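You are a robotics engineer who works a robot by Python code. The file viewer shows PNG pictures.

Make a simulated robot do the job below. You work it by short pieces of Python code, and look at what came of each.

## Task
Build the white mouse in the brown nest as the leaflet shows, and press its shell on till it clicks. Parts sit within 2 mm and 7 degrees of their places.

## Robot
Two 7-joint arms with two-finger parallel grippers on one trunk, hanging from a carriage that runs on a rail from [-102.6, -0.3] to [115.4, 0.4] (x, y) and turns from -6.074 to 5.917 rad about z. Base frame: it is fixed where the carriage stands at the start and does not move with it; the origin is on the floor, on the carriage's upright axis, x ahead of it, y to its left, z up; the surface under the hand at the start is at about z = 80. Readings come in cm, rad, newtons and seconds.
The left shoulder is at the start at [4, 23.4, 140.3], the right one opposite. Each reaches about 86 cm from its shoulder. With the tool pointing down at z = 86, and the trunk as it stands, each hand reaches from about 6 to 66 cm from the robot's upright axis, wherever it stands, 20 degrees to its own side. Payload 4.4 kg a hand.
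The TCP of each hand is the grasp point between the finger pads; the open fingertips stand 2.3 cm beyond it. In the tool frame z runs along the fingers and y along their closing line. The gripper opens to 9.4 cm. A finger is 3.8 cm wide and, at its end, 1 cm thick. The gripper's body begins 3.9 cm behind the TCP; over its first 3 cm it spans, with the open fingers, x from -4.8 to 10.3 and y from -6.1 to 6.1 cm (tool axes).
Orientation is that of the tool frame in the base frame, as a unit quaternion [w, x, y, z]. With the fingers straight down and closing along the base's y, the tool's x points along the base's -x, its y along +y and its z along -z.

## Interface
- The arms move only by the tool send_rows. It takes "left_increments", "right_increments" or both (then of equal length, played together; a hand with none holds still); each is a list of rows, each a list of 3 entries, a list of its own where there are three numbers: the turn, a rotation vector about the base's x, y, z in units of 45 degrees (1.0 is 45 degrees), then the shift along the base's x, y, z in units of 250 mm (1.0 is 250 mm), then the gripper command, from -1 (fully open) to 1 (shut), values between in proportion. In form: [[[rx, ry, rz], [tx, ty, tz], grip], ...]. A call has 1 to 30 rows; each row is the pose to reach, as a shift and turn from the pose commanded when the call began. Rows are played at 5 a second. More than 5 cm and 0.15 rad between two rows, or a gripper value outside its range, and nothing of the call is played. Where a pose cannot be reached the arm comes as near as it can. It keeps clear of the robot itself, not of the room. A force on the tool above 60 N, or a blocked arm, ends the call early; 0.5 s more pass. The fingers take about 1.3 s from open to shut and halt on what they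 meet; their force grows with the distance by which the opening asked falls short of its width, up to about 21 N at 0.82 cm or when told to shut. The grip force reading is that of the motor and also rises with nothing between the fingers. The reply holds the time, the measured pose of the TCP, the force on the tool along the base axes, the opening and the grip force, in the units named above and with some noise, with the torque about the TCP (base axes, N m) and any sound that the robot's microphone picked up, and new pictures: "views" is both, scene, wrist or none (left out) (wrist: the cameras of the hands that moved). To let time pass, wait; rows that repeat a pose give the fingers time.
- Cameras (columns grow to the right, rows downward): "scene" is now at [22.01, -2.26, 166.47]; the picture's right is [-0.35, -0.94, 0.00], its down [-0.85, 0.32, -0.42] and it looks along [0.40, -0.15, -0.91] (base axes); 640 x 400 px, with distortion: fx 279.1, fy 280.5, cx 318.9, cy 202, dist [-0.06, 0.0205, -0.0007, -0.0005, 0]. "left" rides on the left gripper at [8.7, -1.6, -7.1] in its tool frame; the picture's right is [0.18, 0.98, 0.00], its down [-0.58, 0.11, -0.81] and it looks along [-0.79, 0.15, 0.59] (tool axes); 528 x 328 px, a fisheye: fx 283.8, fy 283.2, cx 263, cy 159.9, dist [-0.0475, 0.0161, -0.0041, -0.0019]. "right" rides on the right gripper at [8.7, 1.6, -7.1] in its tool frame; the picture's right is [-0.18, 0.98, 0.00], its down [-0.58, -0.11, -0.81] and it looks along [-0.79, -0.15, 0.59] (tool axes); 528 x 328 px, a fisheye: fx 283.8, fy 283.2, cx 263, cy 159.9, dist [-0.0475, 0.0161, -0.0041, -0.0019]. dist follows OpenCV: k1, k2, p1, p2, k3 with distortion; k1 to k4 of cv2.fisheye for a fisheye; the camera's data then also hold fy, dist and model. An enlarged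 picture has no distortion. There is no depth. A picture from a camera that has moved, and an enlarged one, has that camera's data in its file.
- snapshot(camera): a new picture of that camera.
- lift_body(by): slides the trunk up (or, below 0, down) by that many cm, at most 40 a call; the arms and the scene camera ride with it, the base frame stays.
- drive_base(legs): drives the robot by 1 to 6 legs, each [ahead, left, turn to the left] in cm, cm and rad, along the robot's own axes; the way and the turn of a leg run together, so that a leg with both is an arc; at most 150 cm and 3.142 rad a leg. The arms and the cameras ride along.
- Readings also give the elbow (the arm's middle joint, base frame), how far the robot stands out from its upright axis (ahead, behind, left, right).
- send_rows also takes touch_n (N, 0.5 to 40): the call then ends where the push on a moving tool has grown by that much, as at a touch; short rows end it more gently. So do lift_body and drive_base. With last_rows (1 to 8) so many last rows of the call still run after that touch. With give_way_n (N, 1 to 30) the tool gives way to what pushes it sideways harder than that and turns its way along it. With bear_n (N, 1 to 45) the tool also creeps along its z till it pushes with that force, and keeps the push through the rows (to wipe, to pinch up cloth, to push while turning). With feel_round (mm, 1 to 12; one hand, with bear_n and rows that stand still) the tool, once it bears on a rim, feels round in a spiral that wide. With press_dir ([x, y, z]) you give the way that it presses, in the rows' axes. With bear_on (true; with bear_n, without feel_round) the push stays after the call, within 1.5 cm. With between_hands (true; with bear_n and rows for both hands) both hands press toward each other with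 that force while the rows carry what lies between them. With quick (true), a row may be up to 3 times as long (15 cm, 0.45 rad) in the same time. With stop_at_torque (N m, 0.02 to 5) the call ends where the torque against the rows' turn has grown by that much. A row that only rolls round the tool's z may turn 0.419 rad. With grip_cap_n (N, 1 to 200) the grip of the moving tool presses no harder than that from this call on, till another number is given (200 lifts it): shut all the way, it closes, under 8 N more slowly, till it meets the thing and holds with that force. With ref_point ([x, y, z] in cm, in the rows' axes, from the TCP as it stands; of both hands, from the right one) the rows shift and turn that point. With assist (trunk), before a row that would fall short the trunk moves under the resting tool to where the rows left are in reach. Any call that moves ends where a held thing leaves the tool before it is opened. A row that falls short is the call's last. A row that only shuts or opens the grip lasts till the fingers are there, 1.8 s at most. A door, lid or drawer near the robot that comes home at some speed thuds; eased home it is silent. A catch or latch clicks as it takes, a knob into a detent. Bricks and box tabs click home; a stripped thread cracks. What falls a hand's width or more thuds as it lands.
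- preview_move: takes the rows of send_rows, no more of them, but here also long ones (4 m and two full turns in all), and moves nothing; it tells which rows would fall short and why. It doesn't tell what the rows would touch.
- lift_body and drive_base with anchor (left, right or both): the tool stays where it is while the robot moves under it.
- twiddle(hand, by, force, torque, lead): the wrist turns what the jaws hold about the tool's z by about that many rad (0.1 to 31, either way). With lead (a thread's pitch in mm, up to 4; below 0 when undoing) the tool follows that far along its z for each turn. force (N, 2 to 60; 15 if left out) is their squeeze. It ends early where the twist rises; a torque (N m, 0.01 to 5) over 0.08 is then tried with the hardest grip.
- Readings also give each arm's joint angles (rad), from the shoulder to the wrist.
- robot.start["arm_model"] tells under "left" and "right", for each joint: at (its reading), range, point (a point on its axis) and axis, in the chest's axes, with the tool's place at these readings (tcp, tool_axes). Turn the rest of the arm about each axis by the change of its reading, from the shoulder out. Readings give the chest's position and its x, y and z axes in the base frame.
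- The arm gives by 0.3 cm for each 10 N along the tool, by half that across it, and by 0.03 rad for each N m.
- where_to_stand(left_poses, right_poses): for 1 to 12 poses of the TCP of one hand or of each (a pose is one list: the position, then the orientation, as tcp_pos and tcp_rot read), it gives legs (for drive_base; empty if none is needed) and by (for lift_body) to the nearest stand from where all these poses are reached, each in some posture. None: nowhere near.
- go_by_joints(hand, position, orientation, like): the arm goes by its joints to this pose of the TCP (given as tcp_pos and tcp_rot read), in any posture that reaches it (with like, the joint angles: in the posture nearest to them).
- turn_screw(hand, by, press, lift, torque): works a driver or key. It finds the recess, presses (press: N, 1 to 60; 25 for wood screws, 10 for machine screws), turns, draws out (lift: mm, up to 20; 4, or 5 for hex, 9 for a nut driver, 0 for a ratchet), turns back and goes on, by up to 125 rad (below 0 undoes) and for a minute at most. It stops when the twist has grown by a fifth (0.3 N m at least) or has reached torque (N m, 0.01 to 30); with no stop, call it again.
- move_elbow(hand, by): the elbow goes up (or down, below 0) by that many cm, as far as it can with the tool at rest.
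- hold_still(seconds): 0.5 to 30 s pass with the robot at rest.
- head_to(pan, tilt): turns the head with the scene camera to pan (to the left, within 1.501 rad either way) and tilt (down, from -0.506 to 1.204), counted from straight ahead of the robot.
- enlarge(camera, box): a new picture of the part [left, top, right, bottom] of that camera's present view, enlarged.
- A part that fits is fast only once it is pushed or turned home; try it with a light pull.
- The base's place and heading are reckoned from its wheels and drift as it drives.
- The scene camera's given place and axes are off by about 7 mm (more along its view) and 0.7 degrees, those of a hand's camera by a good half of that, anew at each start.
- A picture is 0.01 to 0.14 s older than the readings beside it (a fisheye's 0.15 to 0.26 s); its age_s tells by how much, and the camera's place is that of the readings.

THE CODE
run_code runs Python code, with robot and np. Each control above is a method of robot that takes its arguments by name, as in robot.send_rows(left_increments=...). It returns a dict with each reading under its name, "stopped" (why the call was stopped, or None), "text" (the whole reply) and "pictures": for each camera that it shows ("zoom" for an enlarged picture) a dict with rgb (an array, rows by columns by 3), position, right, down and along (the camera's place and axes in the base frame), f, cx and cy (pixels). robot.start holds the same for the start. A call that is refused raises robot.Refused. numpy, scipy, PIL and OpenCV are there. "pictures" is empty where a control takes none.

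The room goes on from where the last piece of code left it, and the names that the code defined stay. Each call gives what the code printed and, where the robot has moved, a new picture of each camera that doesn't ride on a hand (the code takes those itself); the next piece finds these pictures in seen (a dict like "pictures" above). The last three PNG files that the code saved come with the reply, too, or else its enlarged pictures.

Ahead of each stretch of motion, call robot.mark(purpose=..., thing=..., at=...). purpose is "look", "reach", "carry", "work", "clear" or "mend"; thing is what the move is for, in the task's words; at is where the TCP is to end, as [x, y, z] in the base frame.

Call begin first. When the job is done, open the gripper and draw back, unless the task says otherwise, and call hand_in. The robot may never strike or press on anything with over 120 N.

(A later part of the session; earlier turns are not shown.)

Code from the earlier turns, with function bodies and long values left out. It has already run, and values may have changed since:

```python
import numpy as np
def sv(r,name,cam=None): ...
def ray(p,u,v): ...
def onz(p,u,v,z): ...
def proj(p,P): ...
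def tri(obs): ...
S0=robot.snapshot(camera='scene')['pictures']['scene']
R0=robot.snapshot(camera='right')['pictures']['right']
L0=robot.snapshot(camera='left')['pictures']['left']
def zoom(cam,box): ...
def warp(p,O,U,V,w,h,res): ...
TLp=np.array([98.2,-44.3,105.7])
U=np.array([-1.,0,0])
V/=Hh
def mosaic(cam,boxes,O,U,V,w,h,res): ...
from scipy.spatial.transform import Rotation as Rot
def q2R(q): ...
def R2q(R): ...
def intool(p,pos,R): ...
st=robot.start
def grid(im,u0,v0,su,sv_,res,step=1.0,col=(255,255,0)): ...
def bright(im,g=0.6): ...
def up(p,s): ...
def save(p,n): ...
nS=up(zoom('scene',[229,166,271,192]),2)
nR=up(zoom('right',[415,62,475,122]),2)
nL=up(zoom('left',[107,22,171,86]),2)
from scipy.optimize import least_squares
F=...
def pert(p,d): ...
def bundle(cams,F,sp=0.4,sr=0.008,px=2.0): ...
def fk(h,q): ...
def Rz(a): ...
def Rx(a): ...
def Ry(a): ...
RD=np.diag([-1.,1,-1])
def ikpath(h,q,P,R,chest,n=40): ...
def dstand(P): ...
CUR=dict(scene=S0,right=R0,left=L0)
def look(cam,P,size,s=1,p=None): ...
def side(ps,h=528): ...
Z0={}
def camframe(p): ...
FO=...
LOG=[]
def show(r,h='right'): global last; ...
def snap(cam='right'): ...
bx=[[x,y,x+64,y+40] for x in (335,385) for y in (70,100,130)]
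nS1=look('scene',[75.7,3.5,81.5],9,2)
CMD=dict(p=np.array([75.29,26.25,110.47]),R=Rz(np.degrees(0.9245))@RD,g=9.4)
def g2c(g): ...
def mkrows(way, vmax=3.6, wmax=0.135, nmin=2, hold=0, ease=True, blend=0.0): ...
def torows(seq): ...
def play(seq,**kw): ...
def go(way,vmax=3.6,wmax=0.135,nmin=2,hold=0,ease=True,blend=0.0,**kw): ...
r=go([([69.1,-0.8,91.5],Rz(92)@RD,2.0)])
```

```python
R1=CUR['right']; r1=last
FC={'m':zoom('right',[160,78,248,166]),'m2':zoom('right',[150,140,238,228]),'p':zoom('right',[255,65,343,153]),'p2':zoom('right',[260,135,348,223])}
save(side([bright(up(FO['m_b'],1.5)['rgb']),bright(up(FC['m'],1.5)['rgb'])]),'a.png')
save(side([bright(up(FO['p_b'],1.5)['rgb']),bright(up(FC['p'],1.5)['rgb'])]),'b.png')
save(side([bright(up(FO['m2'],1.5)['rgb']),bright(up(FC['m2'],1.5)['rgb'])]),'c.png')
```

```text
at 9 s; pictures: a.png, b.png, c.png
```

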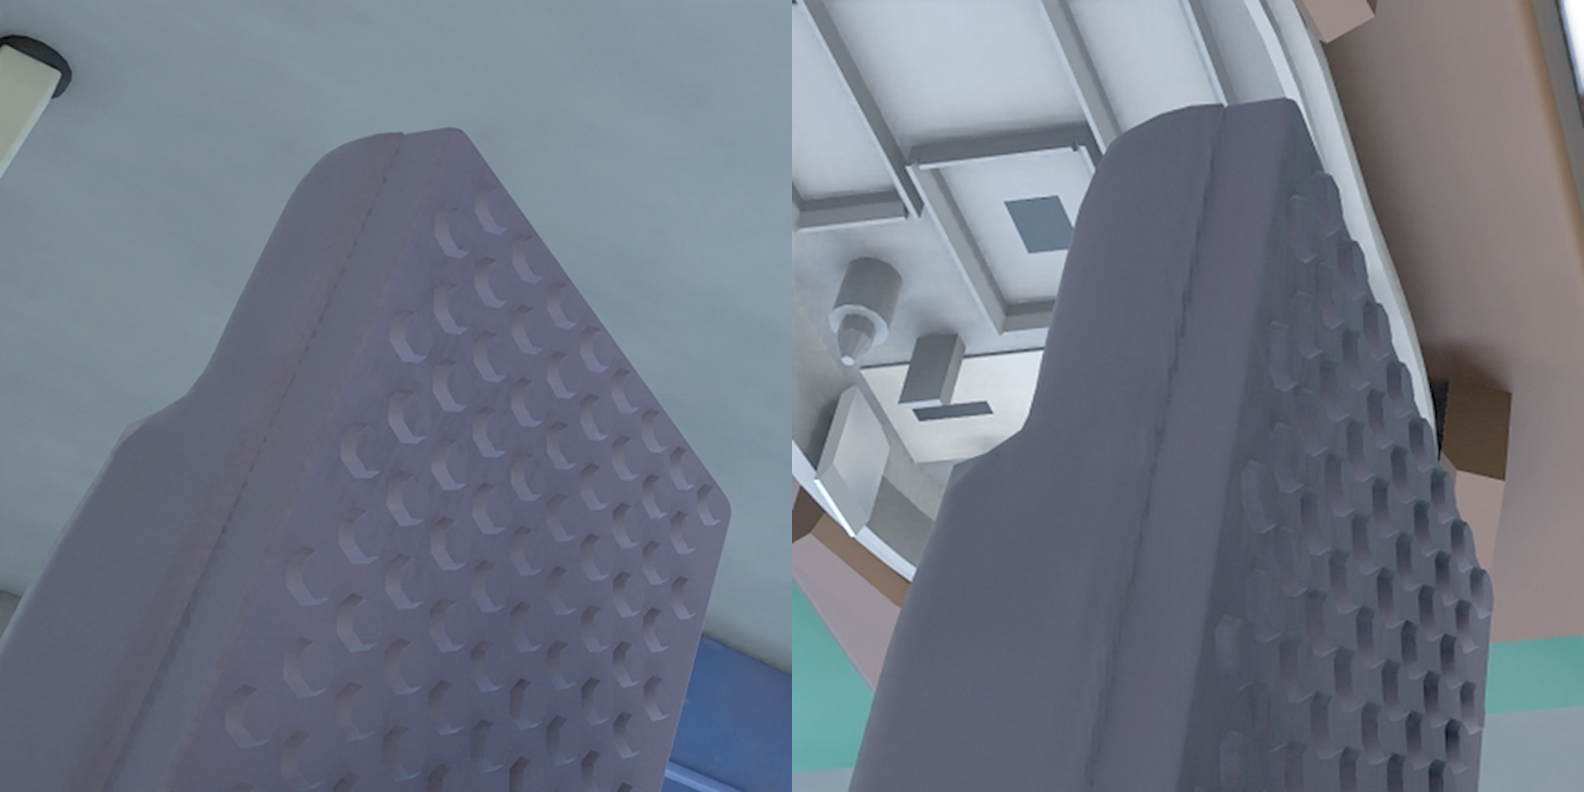

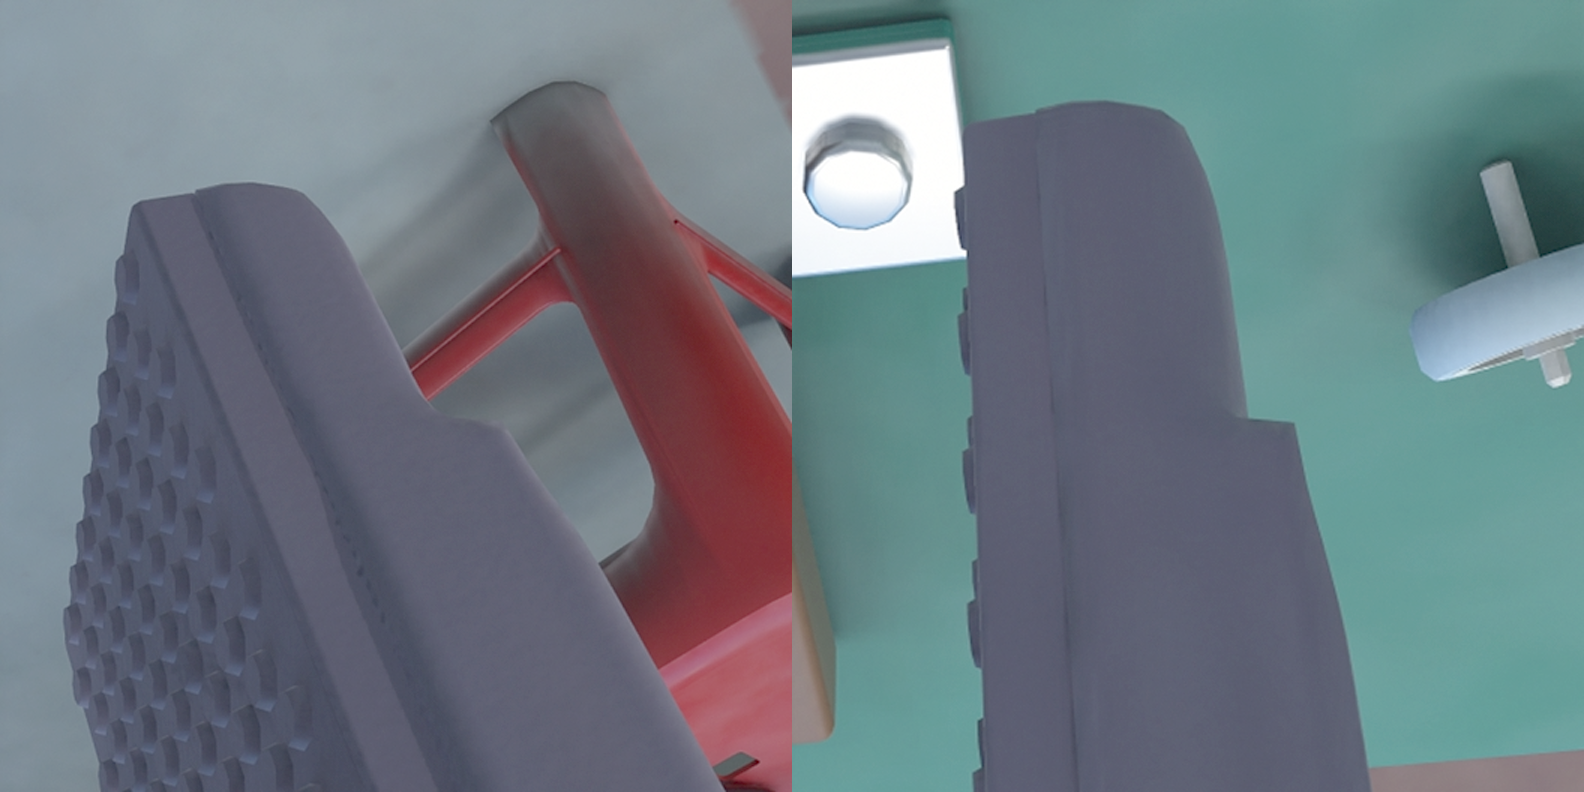

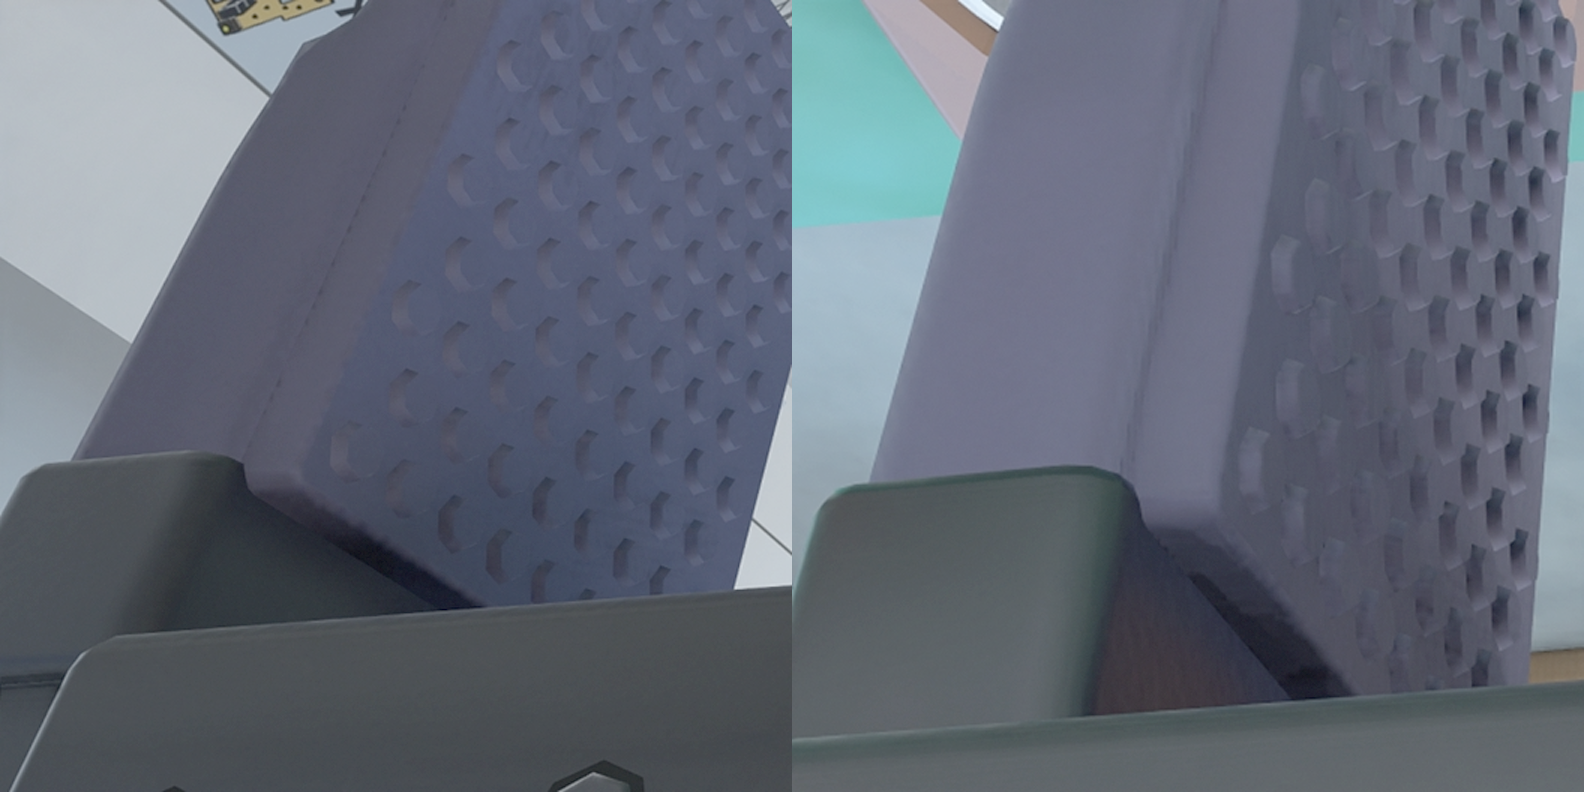

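```python
def orth(R):
    u,_,v=np.linalg.svd(R); return u@v
RC0=orth(np.array([[-0.1843,0.9829,0],[-0.5805,-0.1088,-0.8066],[-0.7928,-0.1487,0.5910]]).T); PC0=np.array([8.7,1.63,-7.08])
def mount(d): return PC0+d[:3], Rot.from_rotvec(d[3:6]).as_matrix()@RC0
def place(p,pos,R):
    q=dict(p); q['position']=np.array(pos); q['right'],q['down'],q['along']=R.T; return q
I={k:up(v,1.5) for k,v in dict(mo=FO['m_b'],mc=FC['m'],po=FO['p_b'],pc=FC['p'],m2o=FO['m2'],m2c=FC['m2']).items()}
fo=[('A','mo',403,133),('A','mc',434,106),('A','po',195,192),('A','pc',243,112),
('B','mo',462,126),('B','mc',504,97),('B','po',131,202),('B','pc',172,123),
('C','mo',734,503),('C','mc',703,610),('D','m2o',295,482),('D','m2c',421,505),
('E','mo',128,425),('E','mc',163,463),('E','po',505,428),('E','pc',502,423)]
fl=[('mo',661,790),('m2o',734,588),('mc',689,790),('m2c',738,680),('po',97,790)]
def fres(x):
    pc,Rc=mount(x[:6]); e,eA,zD,xE,eE,zE,w,go_,gc=x[6:15]
    pts=dict(A=(w-0.02,eA,2.28),B=(w-0.02,e,2.28),C=(-w,e,2.3),D=(w-0.02,e+0.02,zD),E=(xE,eE,zE)); out=[]
    def P(n,k):
        a=pts[n] if isinstance(n,str) else n; s=-1 if k[0]=='m' else 1; g=go_ if k[-1]=='o' else gc
        return proj(place(I[k],pc,Rc),[a[0],s*(g/2+a[1]),a[2]])[0]
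    for n,k,u,v in fo: out+=list((P(n,k)-[u,v])/(dict(A=1.5,B=3,C=6,D=6,E=4)[n]))
    for k,u,v in fl:
        a=P((-w,e,2.3),k); b=P((-w,e,-2),k); t=(b-a)/np.linalg.norm(b-a); out.append(((u-a[0])*t[1]-(v-a[1])*t[0])/3)
    out+=list(x[:3]/0.25)+list(x[3:6]/0.005)+[(w-1.9)/0.025,(go_-9.41)/0.02,(gc-1.98)/0.03]
    return np.array(out)
s=least_squares(fres,np.r_[np.zeros(6),0.03,0.3,-2.5,1.9,1.2,0,1.9,9.4,1.98]); FX=s.x; print(s.x,np.degrees(s.x[3:6])); print(fres(s.x).round(1))
print('sd',np.sqrt(np.diag(np.linalg.inv(s.jac.T@s.jac))))
PC,RC=mount(s.x); print(PC)
im,m=warp(place(zoom('right',[250,60,350,220]),PC,RC),[1.9,0.5,-3],[0,1,0],[0,0,1],2.5,6,0.007); 
save(grid(bright(im),0.5-0.99,-3,1,1,0.007,0.5),'c.png')
V1={'w':look('right',[69.05,-0.8,80.3],4,1.5),'n':up(zoom('right',[128,40,224,136]),2),'n2':up(zoom('right',[150,0,290,140]),2)}
save(V1['w'],'a.png'); save(V1['n'],'b.png')
V1['wheel']=look('right',[63.8,5.4,80.8],5,1.5); V1['dong']=look('right',[51,0,81],5,1.5); V1['shell']=look('right',[91.5,4,81],12,1.5)
```

```text
[-0.047  0.381  0.177  0.001  0.005 -0.009  0.236  0.597 -3.017  1.936
  1.542  0.032  1.954  9.402  1.998] [ 0.045  0.292 -0.488]
[ 0.7 -0.  -0.3 -0.3 -0.2  0.7  0.6  0.4 -1.6 -0.3  0.1 -0.7  0.   0.2
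 -1.8  0.4 -0.   0.4 -0.  -2.2 -0.1 -0.4  0.1  0.3 -0.1 -0.1 -0.2  0.8
 -0.6 -1.2  0.1  0.4 -0.1 -0.5  0.  -0.2 -2.4 -0.2  1.5  0.7  0.2  1.
 -1.7  2.1 -0.4  0.6]
sd [0.05  0.027 0.051 0.002 0.003 0.001 0.02  0.021 0.033 0.03  0.03  0.031
 0.013 0.02  0.028]
[ 8.653  2.011 -6.903]
at 9 s; pictures: c.png, a.png, b.png
```

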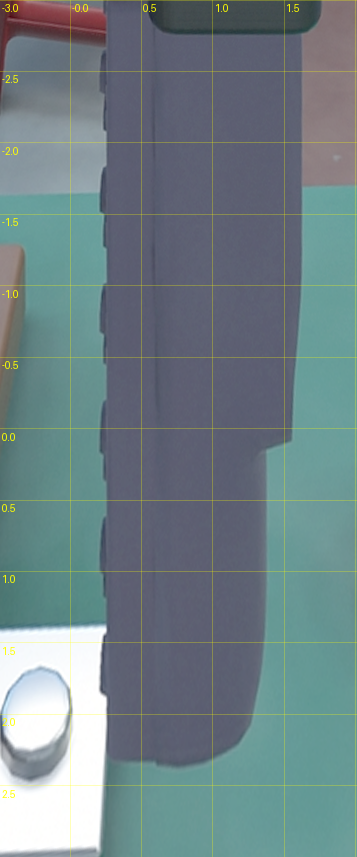

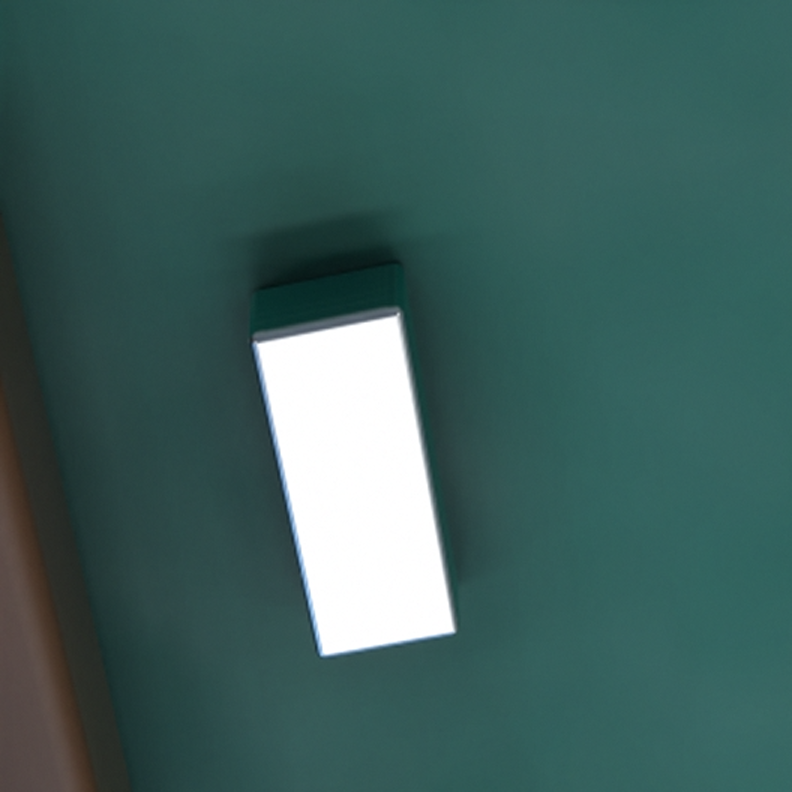

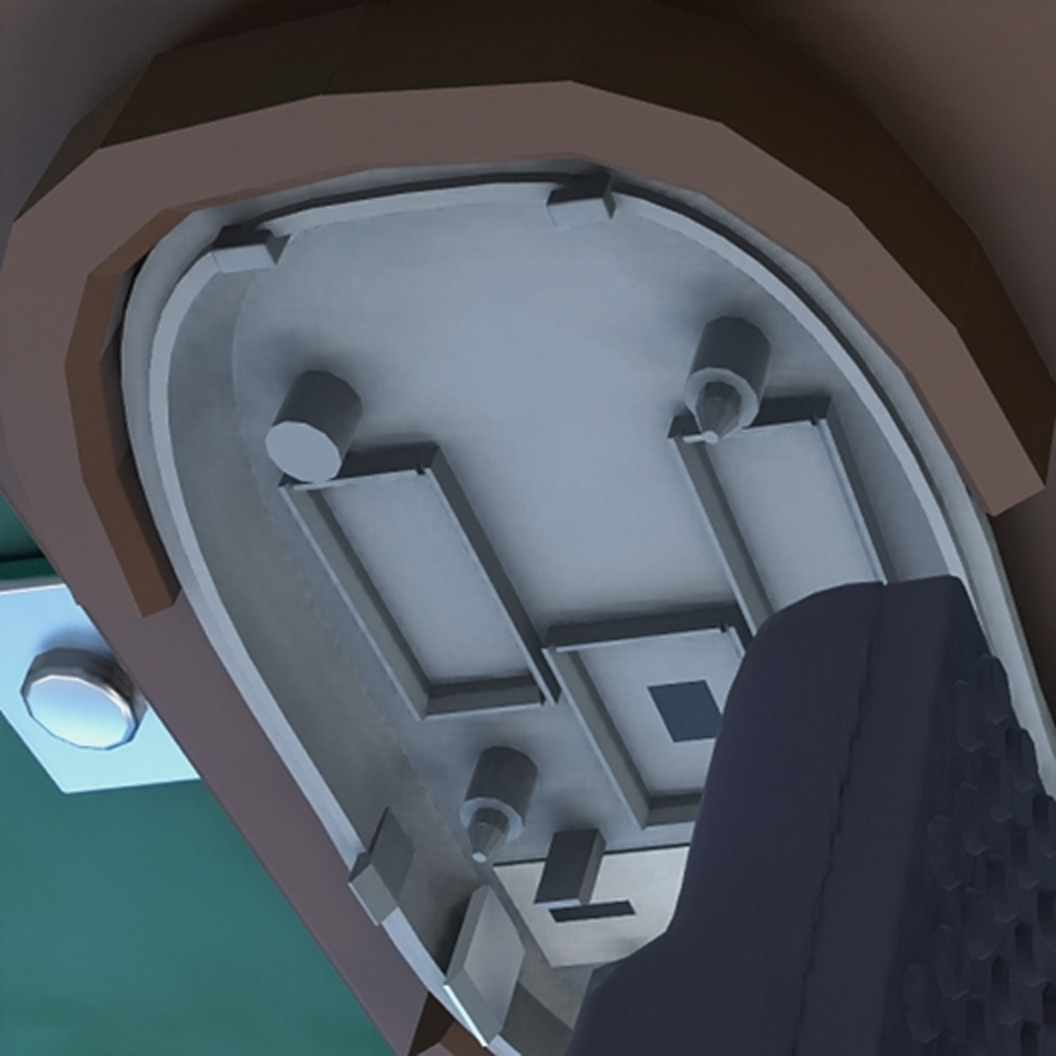

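```python
def fres2(x):
    o=fres(x); o[-3]*=0.2; return o
s=least_squares(fres2,FX); FX=s.x; print(s.x,np.degrees(s.x[3:6])); print(fres2(s.x).round(1)); PC,RC=mount(s.x); print(PC)
print(intool(R1,r1['right_tcp_pos'],q2R(r1['right_tcp_rot']))['position'])
def toolfromcam(p):
    Rc=orth(np.array([p['right'],p['down'],p['along']]).T); R=Rc@RC0.T; return np.array(p['position'])-R@PC0,R
def fkr(r):
    p,R,_,_=fk('right',r['right_joint angles']); A=orth(np.array(r['chest axes']).T); return np.array(r['chest position'])+A@p,A@R
def ang(R): return np.degrees(Rot.from_matrix(R@CMD['R'].T).as_rotvec())
for n,(p,R) in dict(cam=toolfromcam(R1),fk=fkr(r1),rd=(np.array(r1['right_tcp_pos']),q2R(r1['right_tcp_rot']))).items(): print(n,p,ang(R))
print(fkr(LOG[0])[0],fkr(LOG[1])[0],toolfromcam(FO['m_b'])[0], fkr(st)[0], toolfromcam(R0)[0])
def fix(p,pose=None):
    t,R=pose or toolfromcam(p); return place(p,t+R@PC,R@RC)
w=fix(V1['w'])
for z in (80.2,80.4):
    print([onz(w,*uv,z) for uv in((253,339),(401,310),(457,634),(318,658))])
print([onz(w,*uv,80) for uv in((256,290),(402,262))])
new={'postFL':(304,451),'pinFR':(711,437),'pinRL':(479,858),'lFL':(545,649),'lFR':(738,627),'lRL':(642,829),'aFL':(279,487),'aFR':(433,467),'aRR':(553,704),'aRL':(420,718),'bFL':(669,437),'bFR':(826,418),'nwFRtop':(1047,485),'ctL_f':(446,987),'ctL_r':(487,1045),'tabL_f':(349,881),'tabL_r':(380,924),'win':(689,711)}
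for k,v in new.items(): F[k]['V1']=v
F['nwRRtop'].pop('L',None)
D1,X1,info=bundle(dict(S=nS,R=fix(nR),L=nL,V1=fix(V1['n'])),F); print(D1)
for k in X1: print(k,X1[k],X1[k]-X1['win'],info[k])
save(V1['n2'],'a.png'); save(nS1,'b.png')
```

```text
[-0.005  0.387  0.142  0.001  0.005 -0.009  0.253  0.612 -3.036  1.953
  1.56   0.024  1.972  9.41   1.98 ] [ 0.045  0.3   -0.502]
[ 0.6 -0.2 -0.3 -0.4 -0.3  0.8  0.6  0.4 -1.8 -0.4 -0.1 -0.7  0.2  0.2
 -1.6  0.3  0.1  0.7  0.  -1.8 -0.2 -0.5 -0.   0.3 -0.2 -0.2 -0.2  0.8
 -0.7 -1.1  0.2  0.4 -0.5 -0.9 -0.1 -0.4 -2.2 -0.   1.5  0.6  0.2  1.
 -1.8  0.6  0.  -0. ]
[ 8.695  2.017 -6.938]
[ 8.585  1.551 -7.224]
cam [69.154 -0.936 91.44 ] [-0.154 -0.14   0.058]
fk [69.183 -0.944 91.322] [-0.098 -0.184  0.133]
rd [69.05 -1.03 91.32] [ 0.003 -0.162  0.269]
[ 75.297  26.123 110.494] [ 75.274  26.155 110.49 ] [ 75.08   26.163 110.489] [ 52.452 -26.168 110.6  ] [ 52.356 -26.178 110.475]
[array([69.396, -1.443, 80.2  ]), array([68.5  , -1.485, 80.2  ]), array([68.407,  0.561, 80.2  ]), array([69.323,  0.599, 80.2  ])]
[array([69.375, -1.533, 80.4  ]), array([68.488, -1.575, 80.4  ]), array([68.397,  0.448, 80.4  ]), array([69.302,  0.486, 80.4  ])]
[array([69.351, -1.628, 80.   ]), array([68.469, -1.665, 80.   ])]
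{'S': array([-0.038,  0.24 , -0.119,  0.003,  0.002, -0.005]), 'R': array([ 0.182, -0.025, -0.039, -0.005, -0.002, -0.002]), 'L': array([-0.192, -0.12 ,  1.016, -0.003, -0.001, -0.002]), 'V1': array([ 0.018,  0.063, -0.197,  0.003,  0.002,  0.003])}
postFL [76.963  0.245 82.687] [ 1.594 -3.26   0.618] [1.4, 1.1, 0.5, 0.6]
pinFR [73.753  0.209 83.157] [-1.617 -3.296  1.089] [6.1, 2.7, 1.0, 2.5]
postRR [73.557  3.89  82.686] [-1.812  0.385  0.617] [0.7, 0.7, 0.5]
pinRL [77.137  3.854 83.214] [1.768 0.349 1.145] [0.7, 0.7, 0.4]
win [75.369  3.505 82.069] [0. 0. 0.] [1.7, 0.9, 1.2, 0.9]
bpostR [73.958  7.496 82.732] [-1.411  3.991  0.664] [1.5, 1.1, 1.5]
bpostL [76.776  7.51  82.734] [1.406 4.005 0.666] [0.9, 1.3]
plus [73.656  5.588 82.105] [-1.714  2.083  0.037] [1.2, 1.9, 1.9]
lRL [76.12   4.493 82.365] [0.75  0.988 0.297] [3.2, 2.7, 2.4, 1.3]
lFL [76.101  2.464 82.387] [ 0.732 -1.04   0.319] [2.4, 4.8, 2.0, 3.5]
lFR [74.544  2.496 82.331] [-0.825 -1.009  0.263] [1.3, 2.9, 2.3, 1.8]
lRR [74.614  4.496 82.238] [-0.755  0.991  0.17 ] [0.2, 4.4, 2.4]
aRL [77.458  3.047 82.343] [ 2.088 -0.458  0.275] [2.8, 2.0, 1.8, 3.3]
aFL [77.512  0.744 82.322] [ 2.143 -2.761  0.253] [4.1, 0.4, 1.7]
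aFR [76.329  0.761 82.294] [ 0.96  -2.744  0.225] [5.0, 1.0, 5.1, 3.5]
aRR [76.34   3.061 82.324] [ 0.971 -0.444  0.256] [0.9, 1.8, 1.0, 0.8]
bRL [74.35   3.057 82.379] [-1.02  -0.448  0.31 ] [2.4, 0.3, 2.7]
bFL [74.409  0.735 82.297] [-0.961 -2.77   0.228] [2.7, 2.4, 3.2]
bFR [73.217  0.73  82.329] [-2.152 -2.775  0.26 ] [2.5, 7.6, 3.1, 1.3]
bRR [73.26   3.04  82.298] [-2.109 -0.465  0.23 ] [1.4, 3.1, 2.4]
dRL [76.096  7.791 82.874] [0.727 4.286 0.805] [0.9, 1.3]
dFL [76.115  7.041 82.831] [0.745 3.536 0.762] [1.0, 1.5]
dFR [74.63   7.026 82.842] [-0.739  3.521  0.773] [2.2, 1.6, 1.3]
dRR [74.634  7.809 82.821] [-0.735  4.305  0.752] [2.3, 1.0, 1.6]
w1a [69.125  0.224 80.908] [-6.244 -3.281 -1.161] [1.1, 0.9]
w1b [69.235 -1.739 80.913] [-6.134 -5.244 -1.155] [0.3, 0.2]
nwFRtop [71.562  1.059 83.001] [-3.807 -2.445  0.933] [0.7, 0.8, 2.0, 1.5]
nwFRbot [71.59   1.071 81.807] [-3.779 -2.433 -0.261] [0.9, 0.6, 0.7]
nwRRtop [71.628  6.381 83.022] [-3.741  2.876  0.954] [0.3, 0.3]
nwRRbot [71.676  6.411 81.833] [-3.693  2.906 -0.236] [1.3, 0.8, 0.6]
ctL_r [78.028  6.01  83.303] [2.659 2.505 1.234] [0.4, 1.1, 0.7]
ctL_f [78.028  5.202 83.314] [2.659 1.697 1.246] [3.1, 2.9, 1.5]
ctR_r [72.704  6.01  83.258] [-2.665  2.506  1.189] [0.6, 0.7]
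ctR_f [72.664  5.188 83.273] [-2.705  1.683  1.204] [1.5, 2.2]
tabL_f [78.26   3.871 83.321] [2.891 0.367 1.252] [0.6, 2.9, 0.9]
tabL_r [78.258  4.393 83.322] [2.889 0.888 1.254] [2.6, 0.4, 1.5]
at 9 s; pictures: a.png, b.png
```

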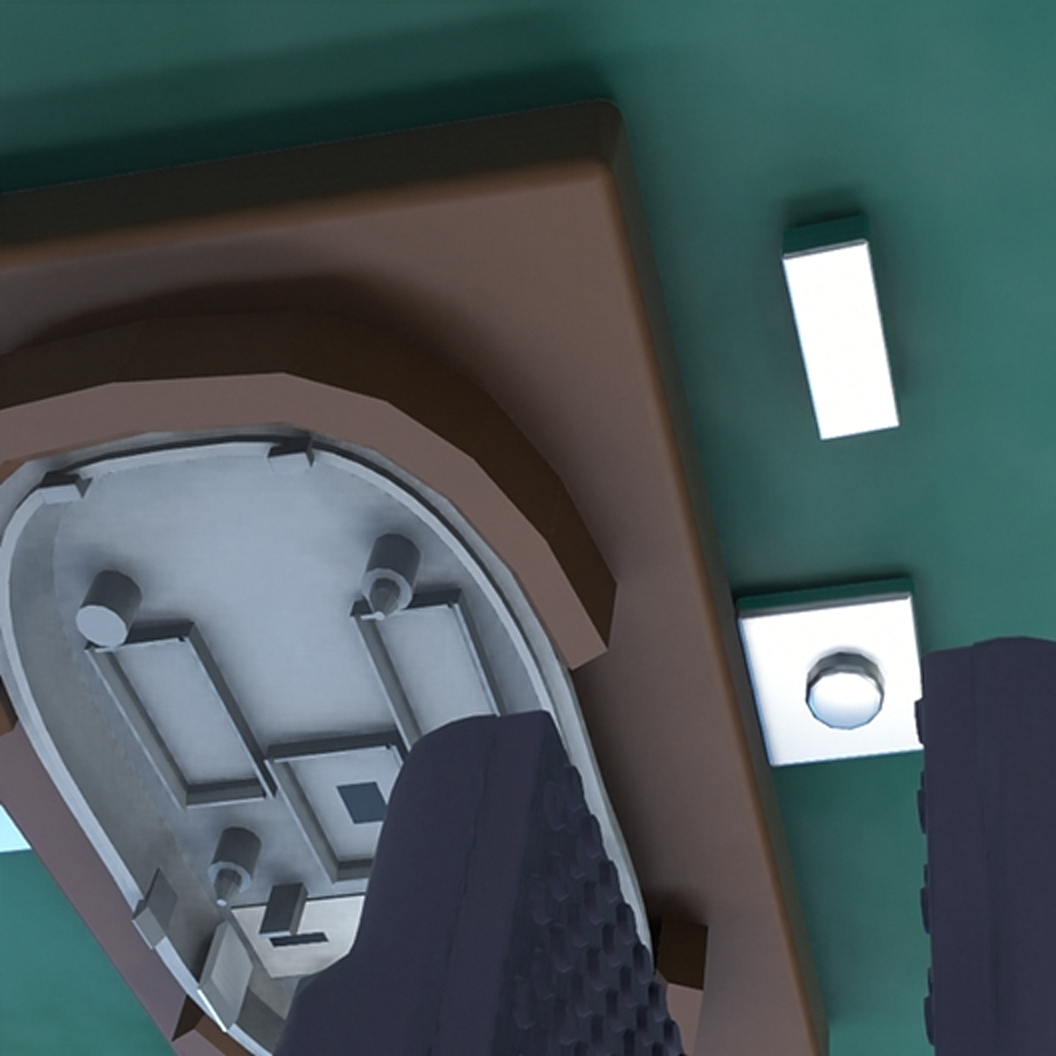

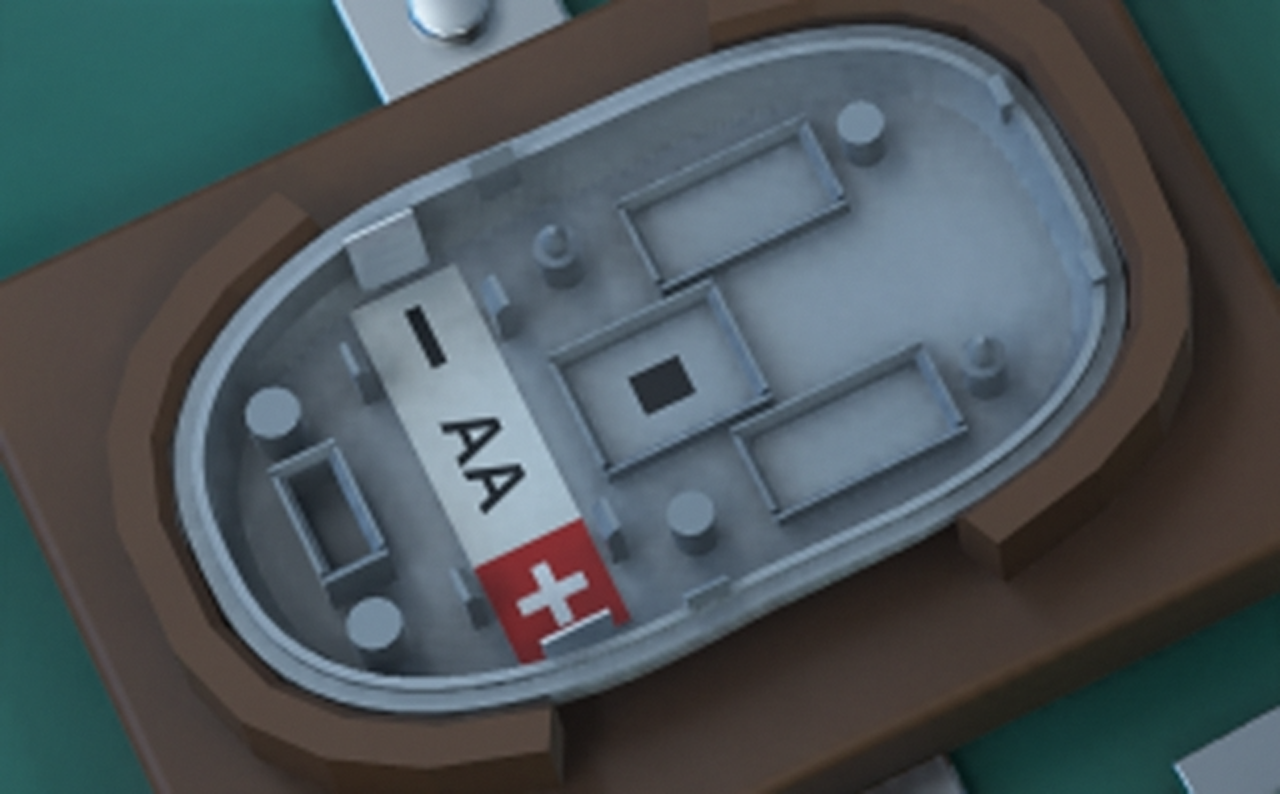

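```python
n2=fix(V1['n2']); print(onz(n2,622,105,80.3),onz(n2,738,598,80.3),onz(n2,610,165,81.7))
POSE1=toolfromcam(R1); CMD['p']=POSE1[0].copy(); C1=dict(CMD)
robot.mark(purpose='reach',thing='first weight',at=[68.86,-0.98,82.9])
r=go([([68.86,-0.98,84.6],Rz(92.2)@RD,1.2)],vmax=2.5)
R2=snap(); r2=r; C2=dict(CMD)
for n,(p,R) in dict(cam=toolfromcam(R2),fk=fkr(r),rd=(np.array(r['right_tcp_pos']),q2R(r['right_tcp_rot']))).items(): print(n,p,ang(R))
V2={'w':look('right',[68.86,-0.75,81],4,2),'n':look('right',[75.4,1.5,82.4],7,2)}
save(R2,'a.png');save(V2['w'],'b.png');save(V2['n'],'c.png')
```

```text
[70.681 -3.117 80.3  ] [70.626  2.431 80.3  ] [70.663 -3.153 81.7  ]
t 10.3 stop None pos [68.69, -0.93, 84.56] rot [-0.001, 0.721, -0.693, 0.001] F [-0.9, 0.1, -0.1] T [-0.03, 0.02, -0.03] gap 1.16 gf 0.0
   q [-0.035, 1.021, -0.815, 1.834, 0.693, -1.065, 0.056] elbow [69.2, -28.14, 119.1] clear 20.6 chest [22.82, 0.11, 140.23]
    right joints allow a turn about the tool's z of : [4.363, -3.84]
   cmd [68.86 -0.98 84.6 ] err [-0.17  0.05 -0.04] [ 0.003 -0.162  0.069]
cam [68.642 -0.907 84.621] [-0.185  0.018  0.006]
fk [68.781 -0.867 84.542] [-0.102 -0.057 -0.008]
rd [68.69 -0.93 84.56] [ 0.003 -0.162  0.069]
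at 10 s; pictures: scene, a.png, b.png, c.png
```

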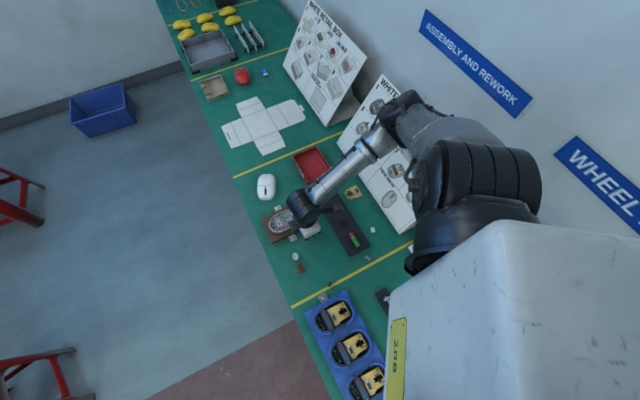

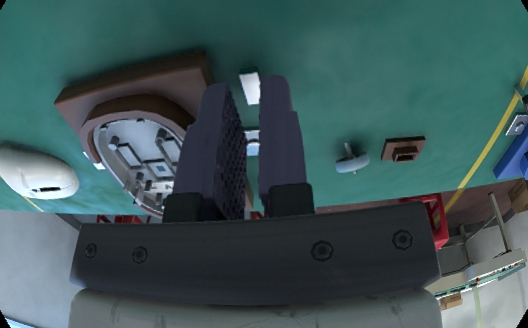

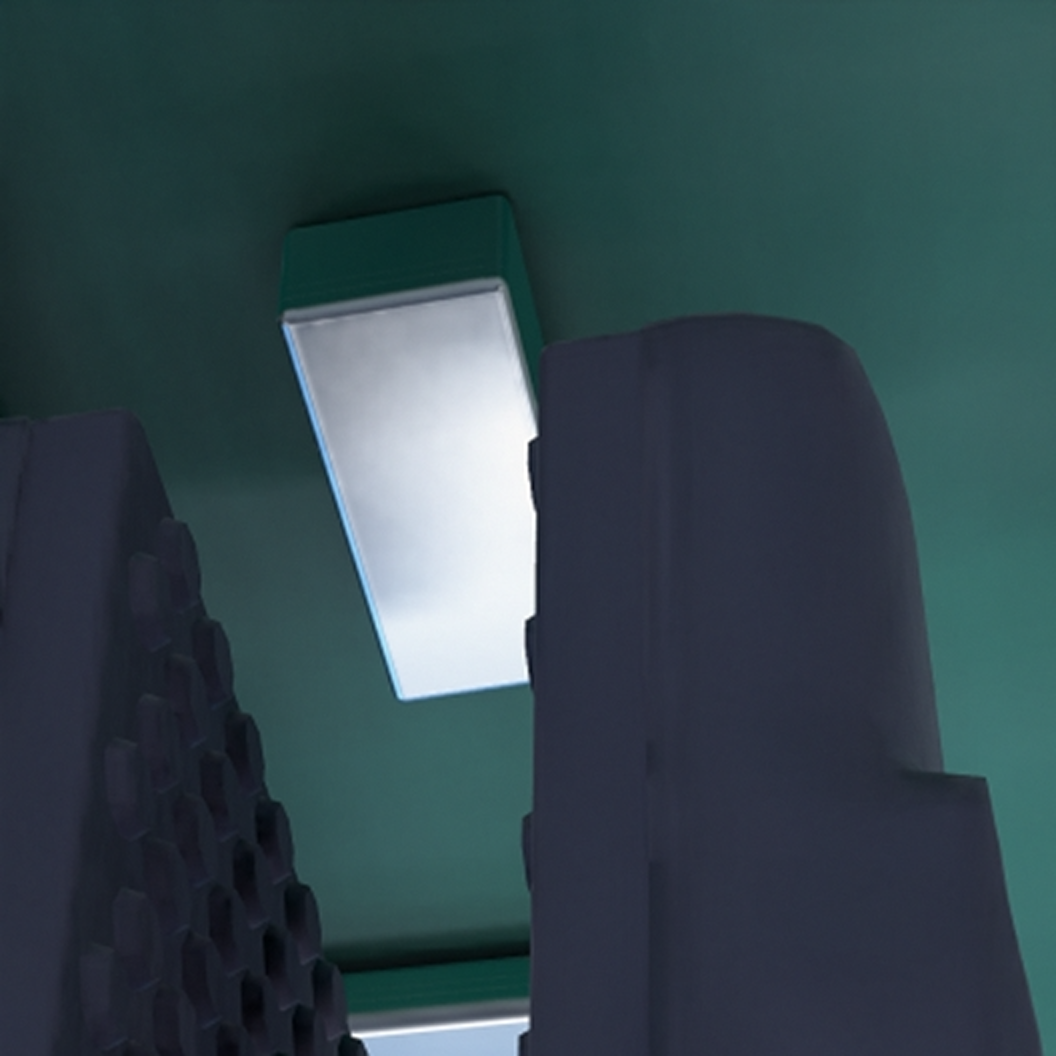

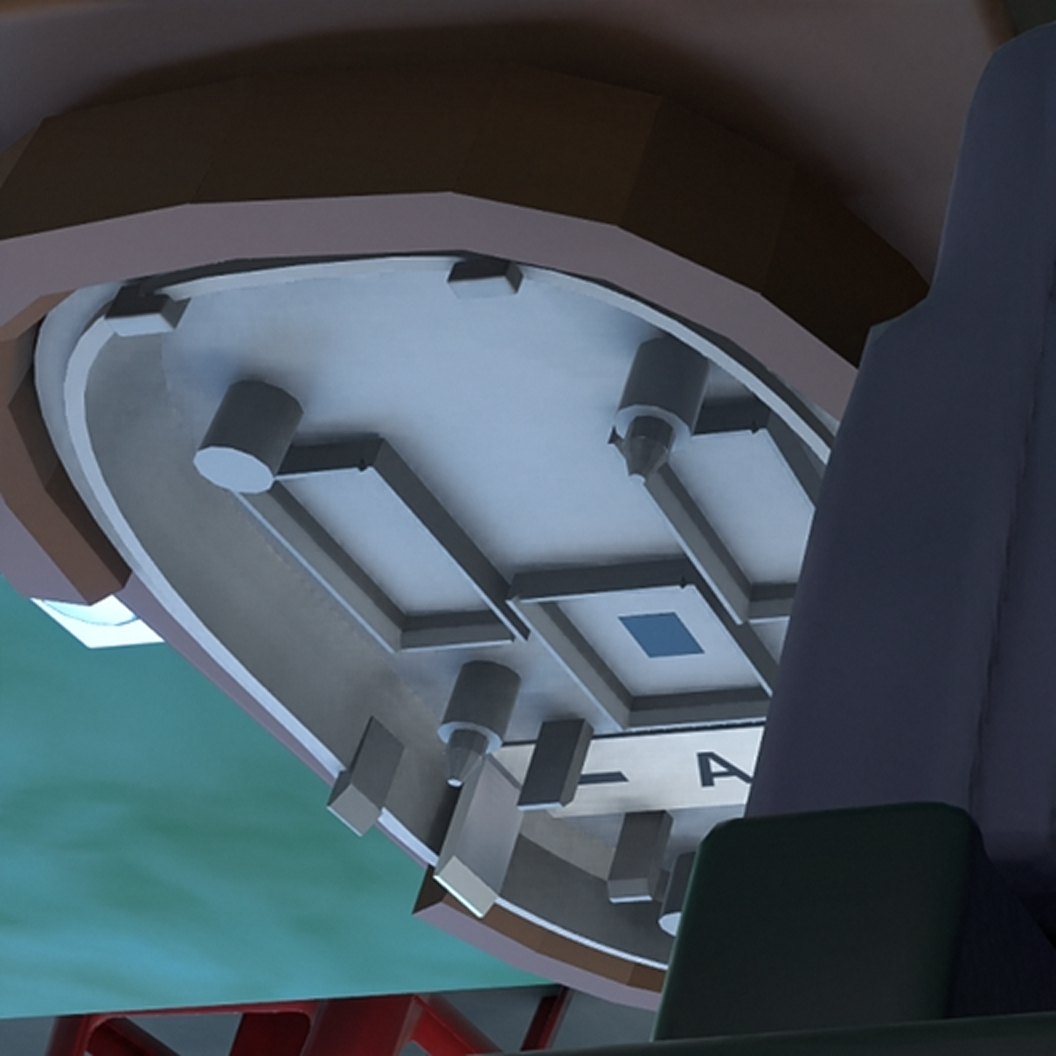

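```python
FJ=s.jac; Cf=np.linalg.inv(FJ.T@FJ)[:6,:6]; Cf=Cf*1.5; LW=np.linalg.cholesky(np.linalg.inv(Cf)).T; MX0=FX[:6].copy()
def avgpose(r,p):
    L=[toolfromcam(p),fkr(r),(np.array(r['right_tcp_pos']),q2R(r['right_tcp_rot']))]
    return np.mean([a for a,b in L],0),Rot.from_matrix([b for a,b in L]).mean().as_matrix()
STN={'1':avgpose(r1,R1),'2':avgpose(r2,R2)}
# symmetric model in mouse frame: name -> (key, sign of x)
SYM={}
def pair(key,l,r_): SYM[l]=(key,1); SYM[r_]=(key,-1)
for a in [('bpost','bpostL','bpostR'),('lR','lRL','lRR'),('lF','lFL','lFR'),('wRo','aRL','bRR'),('wFo','aFL','bFR'),('wFi','aFR','bFL'),('wRi','aRR','bRL'),('dR','dRL','dRR'),('dF','dFL','dFR'),('ctr','ctL_r','ctR_r'),('ctf','ctL_f','ctR_f'),('tabf','tabL_f','tabR_f'),('tabr','tabL_r','tabR_r'),('postF','postFL','shFR'),('postR','shRL','postRR'),('winF','winFL','winFR'),('winR','winRL','winRR'),('nv1','nv1L','nv1R'),('clo','clLo','clRo'),('cli','clLi','clRi')]: pair(*a)
OBS=[]  # (station or free cam, picture, name, u, v)
FREE={'S':nS,'R':fix(nR),'L':nL,'S1':nS1}
for k in F:
    if k.startswith('w1'): continue
    for c,uv in F[k].items():
        if c=='V1':
            if k!='win': OBS.append(('1',V1['n'],k,*uv))
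        else: OBS.append((c,FREE[c],k,*uv))
def add(stn,pic,**kw):
    for k,uv in kw.items(): OBS.append((stn,pic,k,*uv))
add('1',V1['n'],shFR=(721,402),shRL=(491,822),winFL=(648,686),winFR=(705,680),winRL=(673,742),nv1L=(323,95),nv1R=(571,81),nv2R=(722,123),nv3R=(848,208),clLo=(534,905),clLi=(582,903))
add('2',V2['n'],postFL=(235,468),pinFR=(637,479),shFR=(653,429),pinRL=(454,782),shRL=(471,737),winFL=(618,617),winFR=(672,612),winRR=(704,653),winRL=(649,657),win=(661,635),lFL=(508,599),lFR=(698,582),lRL=(622,731),aFR=(374,463),aRR=(527,639),aRL=(393,651),bFL=(608,441),bFR=(767,427),bRL=(741,624),ctL_f=(437,875),ctL_r=(481,915),tabL_f=(327,806),tabL_r=(361,836),nv1L=(189,204),nv1R=(452,192),nv2R=(620,227),nv3R=(762,296),clLo=(518,809),clLi=(563,805))
add('S1',nS1,postFL=(861,122),pinFR=(984,341),postRR=(690,514),pinRL=(557,231),win=(661,385),bpostL=(273,413),bpostR=(374,624),plus=(551,593),lRL=(548,359),lFL=(712,282),lFR=(771,393),lRR=(606,472),aRL=(617,206),aFL=(805,117),aFR=(848,203),aRR=(661,289),bRL=(731,432),bFL=(921,344),bFR=(964,425),bRR=(777,514),dRL=(270,470),dFL=(333,441),dFR=(388,550),dRR=(324,581),ctL_r=(344,241),ctL_f=(410,210),ctR_r=(542,642),ctR_f=(609,611))
MOD={SYM.get(k,(k,1))[0]:(X1[k]-X1['win'])*[SYM.get(k,(k,1))[1],1,1] for k in X1 if not k.startswith('w1')}
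NP=np.array([75.35,3.5,82.0,0.]); MX=MX0.copy(); EST={}; FD={k:np.zeros(6) for k in FREE}
def M2W(P): return NP[:3]+np.array(P,float)@Rz(NP[3]).T
def W2M(P): return (np.array(P,float)-NP[:3])@Rz(NP[3])
def mp(n):
    k,sg=SYM.get(n,(n,1)); return MOD[k]*[sg,1,1]
def solve():
    global NP,MX,PC,RC
    for o in OBS:
        k,sg=SYM.get(o[2],(o[2],1))
        if k not in MOD:
            ob=[((fix(b[1],EST.get(b[0],STN[b[0]])) if b[0] in STN else pert(b[1],FD[b[0]])),b[3],b[4]) for b in OBS if b[2]==o[2]]
            MOD[k]=W2M(tri(ob)[0] if len(ob)>1 else onz(*ob[0],NP[2]+0.3))*[sg,1,1]
    mk=list(MOD); sk=list(STN); fk_=list(FREE); groups={}
    for o in OBS: groups.setdefault((o[0],id(o[1])),[]).append(o)
    G=[(g[0][0],g[0][1],[mk.index(SYM.get(o[2],(o[2],1))[0]) for o in g],np.array([[SYM.get(o[2],(o[2],1))[1],1,1] for o in g]),np.array([o[3:] for o in g],float),[o[2] for o in g]) for g in groups.values()]
    M0=np.array([MOD[k] for k in mk])
    def un(x):
        a=10; S=x[a:a+6*len(sk)].reshape(-1,6); a+=6*len(sk); Fd=x[a:a+6*len(fk_)].reshape(-1,6); a+=6*len(fk_); return x[:4],x[4:10],S,Fd,x[a:].reshape(-1,3)
    def res(x,rep=False):
        n,m,S,Fd,X=un(x); pc,Rc=mount(m); out=[LW@(m-MX0),(S[:,:3]/0.06).ravel(),(S[:,3:]/0.002).ravel(),(Fd[:,:3]/0.6).ravel(),(Fd[:,3:]/0.01).ravel(),X[mk.index('win')]/0.001,((X-M0)/3).ravel()]
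        for c,pic,idx,sg,uv,names in G:
            if c in STN:
                d=S[sk.index(c)]; t=STN[c][0]+d[:3]; R=Rot.from_rotvec(d[3:]).as_matrix()@STN[c][1]; q=place(pic,t+R@pc,R@Rc)
            else: q=pert(pic,Fd[fk_.index(c)])
            e=proj(q,n[:3]+(X[idx]*sg)@Rz(n[3]).T)-uv; out.append(e.ravel()/2)
            if rep: print(c,'rms %.1f'%np.sqrt((e**2).mean()),[(a,b.round(0).tolist()) for a,b in zip(names,e) if np.linalg.norm(b)>5])
        return np.concatenate(out)
    x0=np.r_[NP,MX,np.zeros(6*len(sk)),np.array([FD[k] for k in fk_]).ravel(),M0.ravel()]
    so=least_squares(res,x0,loss='soft_l1',f_scale=1.5,x_scale='jac',max_nfev=60); res(so.x,True)
    NP,MX,S,Fd,X=un(so.x); PC,RC=mount(MX)
    for k,x in zip(mk,X): MOD[k]=x
    for k,d in zip(fk_,Fd): FD[k]=d
    for k,d in zip(sk,S): EST[k]=(STN[k][0]+d[:3],Rot.from_rotvec(d[3:]).as_matrix()@STN[k][1]); print(k,EST[k][0],d[:3],np.degrees(d[3:]))
    print('NP',NP,'mount',MX[:3],np.degrees(MX[3:]))
solve()
for k in MOD: print(k,MOD[k])
w1=fix(V1['w'],EST['1']); w2=fix(V2['w'],EST['2'])
for a,b in(((253,339),(280,318)),((401,310),(504,280)),((318,658),(398,702)),((256,290),(286,230)),((402,262),(508,193))): print(tri([(w1,*a),(w2,*b)]))
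```

```text
S rms 1.6 [('pinFR', [-5.0, -2.0]), ('aFR', [2.0, 5.0])]
R rms 1.7 [('lFL', [-5.0, 3.0]), ('bFR', [0.0, 7.0])]
L rms 2.1 [('lFL', [7.0, 0.0]), ('aFR', [-2.0, -6.0])]
1 rms 9.2 [('nv1L', [-36.0, 47.0]), ('nv1R', [-25.0, 25.0])]
2 rms 3.2 [('bFL', [5.0, 1.0]), ('nv1R', [1.0, -22.0])]
S1 rms 1.2 []
1 [69.128 -0.975 91.175] [-0.001 -0.005 -0.185] [-0.098  0.018  0.069]
2 [68.708 -0.896 84.687] [0.004 0.005 0.112] [ 0.11   0.015 -0.038]
NP [75.385  3.397 81.931  0.121] mount [-0.01   0.371  0.151] [-0.007  0.287 -0.544]
postF [ 1.602 -3.276  0.617]
pinFR [-1.619 -3.309  1.086]
postR [1.814 0.402 0.625]
pinRL [1.783 0.349 1.12 ]
win [ 0.  0. -0.]
bpost [1.41  4.013 0.675]
plus [-1.709  2.105  0.033]
lR [0.781 1.001 0.26 ]
lF [ 0.801 -1.01   0.236]
wRo [ 2.123 -0.463  0.26 ]
wFo [ 2.15  -2.777  0.245]
wFi [ 0.956 -2.771  0.222]
wRi [ 0.972 -0.446  0.253]
dR [0.745 4.31  0.789]
dF [0.737 3.542 0.787]
nwFRtop [-3.809 -2.444  0.925]
nwFRbot [-3.79  -2.429 -0.264]
nwRRtop [-3.747  2.9    0.969]
nwRRbot [-3.7    2.93  -0.229]
ctr [2.684 2.509 1.228]
ctf [2.691 1.707 1.22 ]
tabf [2.913 0.363 1.246]
tabr [2.911 0.883 1.253]
winF [ 0.246 -0.331 -0.001]
winR [0.258 0.281 0.005]
nv1 [ 0.937 -5.174 -0.094]
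nv2R [-2.422 -5.366  0.85 ]
nv3R [-3.054 -4.703  0.875]
clo [1.672 1.129 0.938]
cli [1.284 1.2   0.89 ]
(array([69.299, -1.751, 80.537]), [0.0, 0.0])
(array([68.427, -1.77 , 80.487]), [0.01, 0.01])
(array([69.197,  0.177, 80.625]), [0.02, 0.02])
(array([69.288, -1.801, 80.047]), [0.0, 0.0])
(array([68.413, -1.811, 79.987]), [0.01, 0.01])
at 10 s; pictures: none, as the robot has not moved
```

```python
del SYM['nv1L'],SYM['nv1R'],MOD['nv1']
solve()
for k in MOD: print(k,MOD[k])
w1=fix(V1['w'],EST['1']); w2=fix(V2['w'],EST['2'])
for a,b in(((253,339),(280,318)),((401,310),(504,280)),((318,658),(398,702)),((256,290),(286,230)),((402,262),(508,193))): print(tri([(w1,*a),(w2,*b)]))
# rim height: epipolar match of the inner top edge of the left wall
a1=fix(V1['n'],EST['1']); a2=fix(V2['n'],EST['2'])
for z in (0.6,0.7,0.8,0.9):
    print(z,[W2M(onz(a1,*uv,NP[2]+z))[:2].round(2).tolist() for uv in((168,400),(190,530),(240,652),(300,765),(355,843))])
    print(z,[W2M(onz(a2,*uv,NP[2]+z))[:2].round(2).tolist() for uv in((85,400),(115,495),(170,582),(260,684),(340,764))])
```

```text
S rms 1.6 [('pinFR', [-5.0, -2.0]), ('aFR', [2.0, 5.0])]
R rms 1.8 [('lFL', [-5.0, 3.0]), ('bFR', [-0.0, 7.0])]
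L rms 2.1 [('lFL', [7.0, 0.0]), ('aFR', [-2.0, -6.0])]
1 rms 1.2 []
2 rms 1.2 []
S1 rms 1.2 []
1 [69.108 -1.006 91.208] [-0.021 -0.036 -0.152] [-0.025  0.051  0.039]
2 [68.73  -0.864 84.675] [0.026 0.037 0.101] [ 0.022 -0.031 -0.021]
NP [75.378  3.381 81.947  0.184] mount [-0.018  0.376  0.147] [ 0.011  0.328 -0.527]
postF [ 1.601 -3.271  0.617]
pinFR [-1.627 -3.308  1.097]
postR [1.814 0.403 0.622]
pinRL [1.783 0.351 1.116]
win [ 0.  0. -0.]
bpost [1.41  4.013 0.67 ]
plus [-1.709  2.105  0.029]
lR [0.782 1.001 0.257]
lF [ 0.801 -1.009  0.236]
wRo [ 2.123 -0.462  0.258]
wFo [ 2.151 -2.776  0.245]
wFi [ 0.955 -2.769  0.224]
wRi [ 0.971 -0.446  0.252]
dR [0.745 4.31  0.783]
dF [0.737 3.542 0.782]
nwFRtop [-3.819 -2.443  0.932]
nwFRbot [-3.793 -2.428 -0.261]
nwRRtop [-3.748  2.9    0.965]
nwRRbot [-3.7    2.93  -0.234]
ctr [2.686 2.509 1.222]
ctf [2.693 1.707 1.214]
tabf [2.914 0.365 1.241]
tabr [2.913 0.886 1.247]
winF [ 0.246 -0.331 -0.   ]
winR [0.256 0.275 0.009]
nv2R [-2.47  -5.412  0.935]
nv3R [-3.09  -4.746  0.948]
clo [1.679 1.137 0.927]
cli [1.292 1.209 0.88 ]
nv1L [-0.032 -5.956  0.96 ]
nv1R [-1.619 -5.814  0.939]
(array([69.277, -1.834, 80.687]), [0.01, 0.01])
(array([68.416, -1.847, 80.627]), [0.01, 0.01])
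(array([69.187,  0.119, 80.709]), [0.0, 0.0])
(array([69.266, -1.888, 80.209]), [0.02, 0.02])
(array([68.402, -1.89 , 80.137]), [0.01, 0.01])
0.6 [[2.37, -3.81], [2.81, -2.73], [3.03, -1.58], [3.14, -0.4], [3.11, 0.51]]
0.6 [[2.19, -4.09], [2.68, -3.09], [2.97, -2.04], [3.15, -0.6], [3.23, 0.7]]
0.7 [[2.3, -3.87], [2.74, -2.8], [2.96, -1.66], [3.07, -0.48], [3.04, 0.42]]
0.7 [[2.07, -4.19], [2.56, -3.2], [2.85, -2.16], [3.02, -0.74], [3.1, 0.55]]
0.8 [[2.23, -3.93], [2.67, -2.87], [2.89, -1.73], [3.0, -0.56], [2.97, 0.33]]
0.8 [[1.95, -4.28], [2.43, -3.31], [2.72, -2.28], [2.89, -0.87], [2.97, 0.4]]
0.9 [[2.17, -3.99], [2.6, -2.93], [2.82, -1.81], [2.93, -0.64], [2.9, 0.24]]
0.9 [[1.84, -4.38], [2.31, -3.42], [2.6, -2.4], [2.77, -1.01], [2.84, 0.25]]
at 10 s; pictures: none, as the robot has not moved
```

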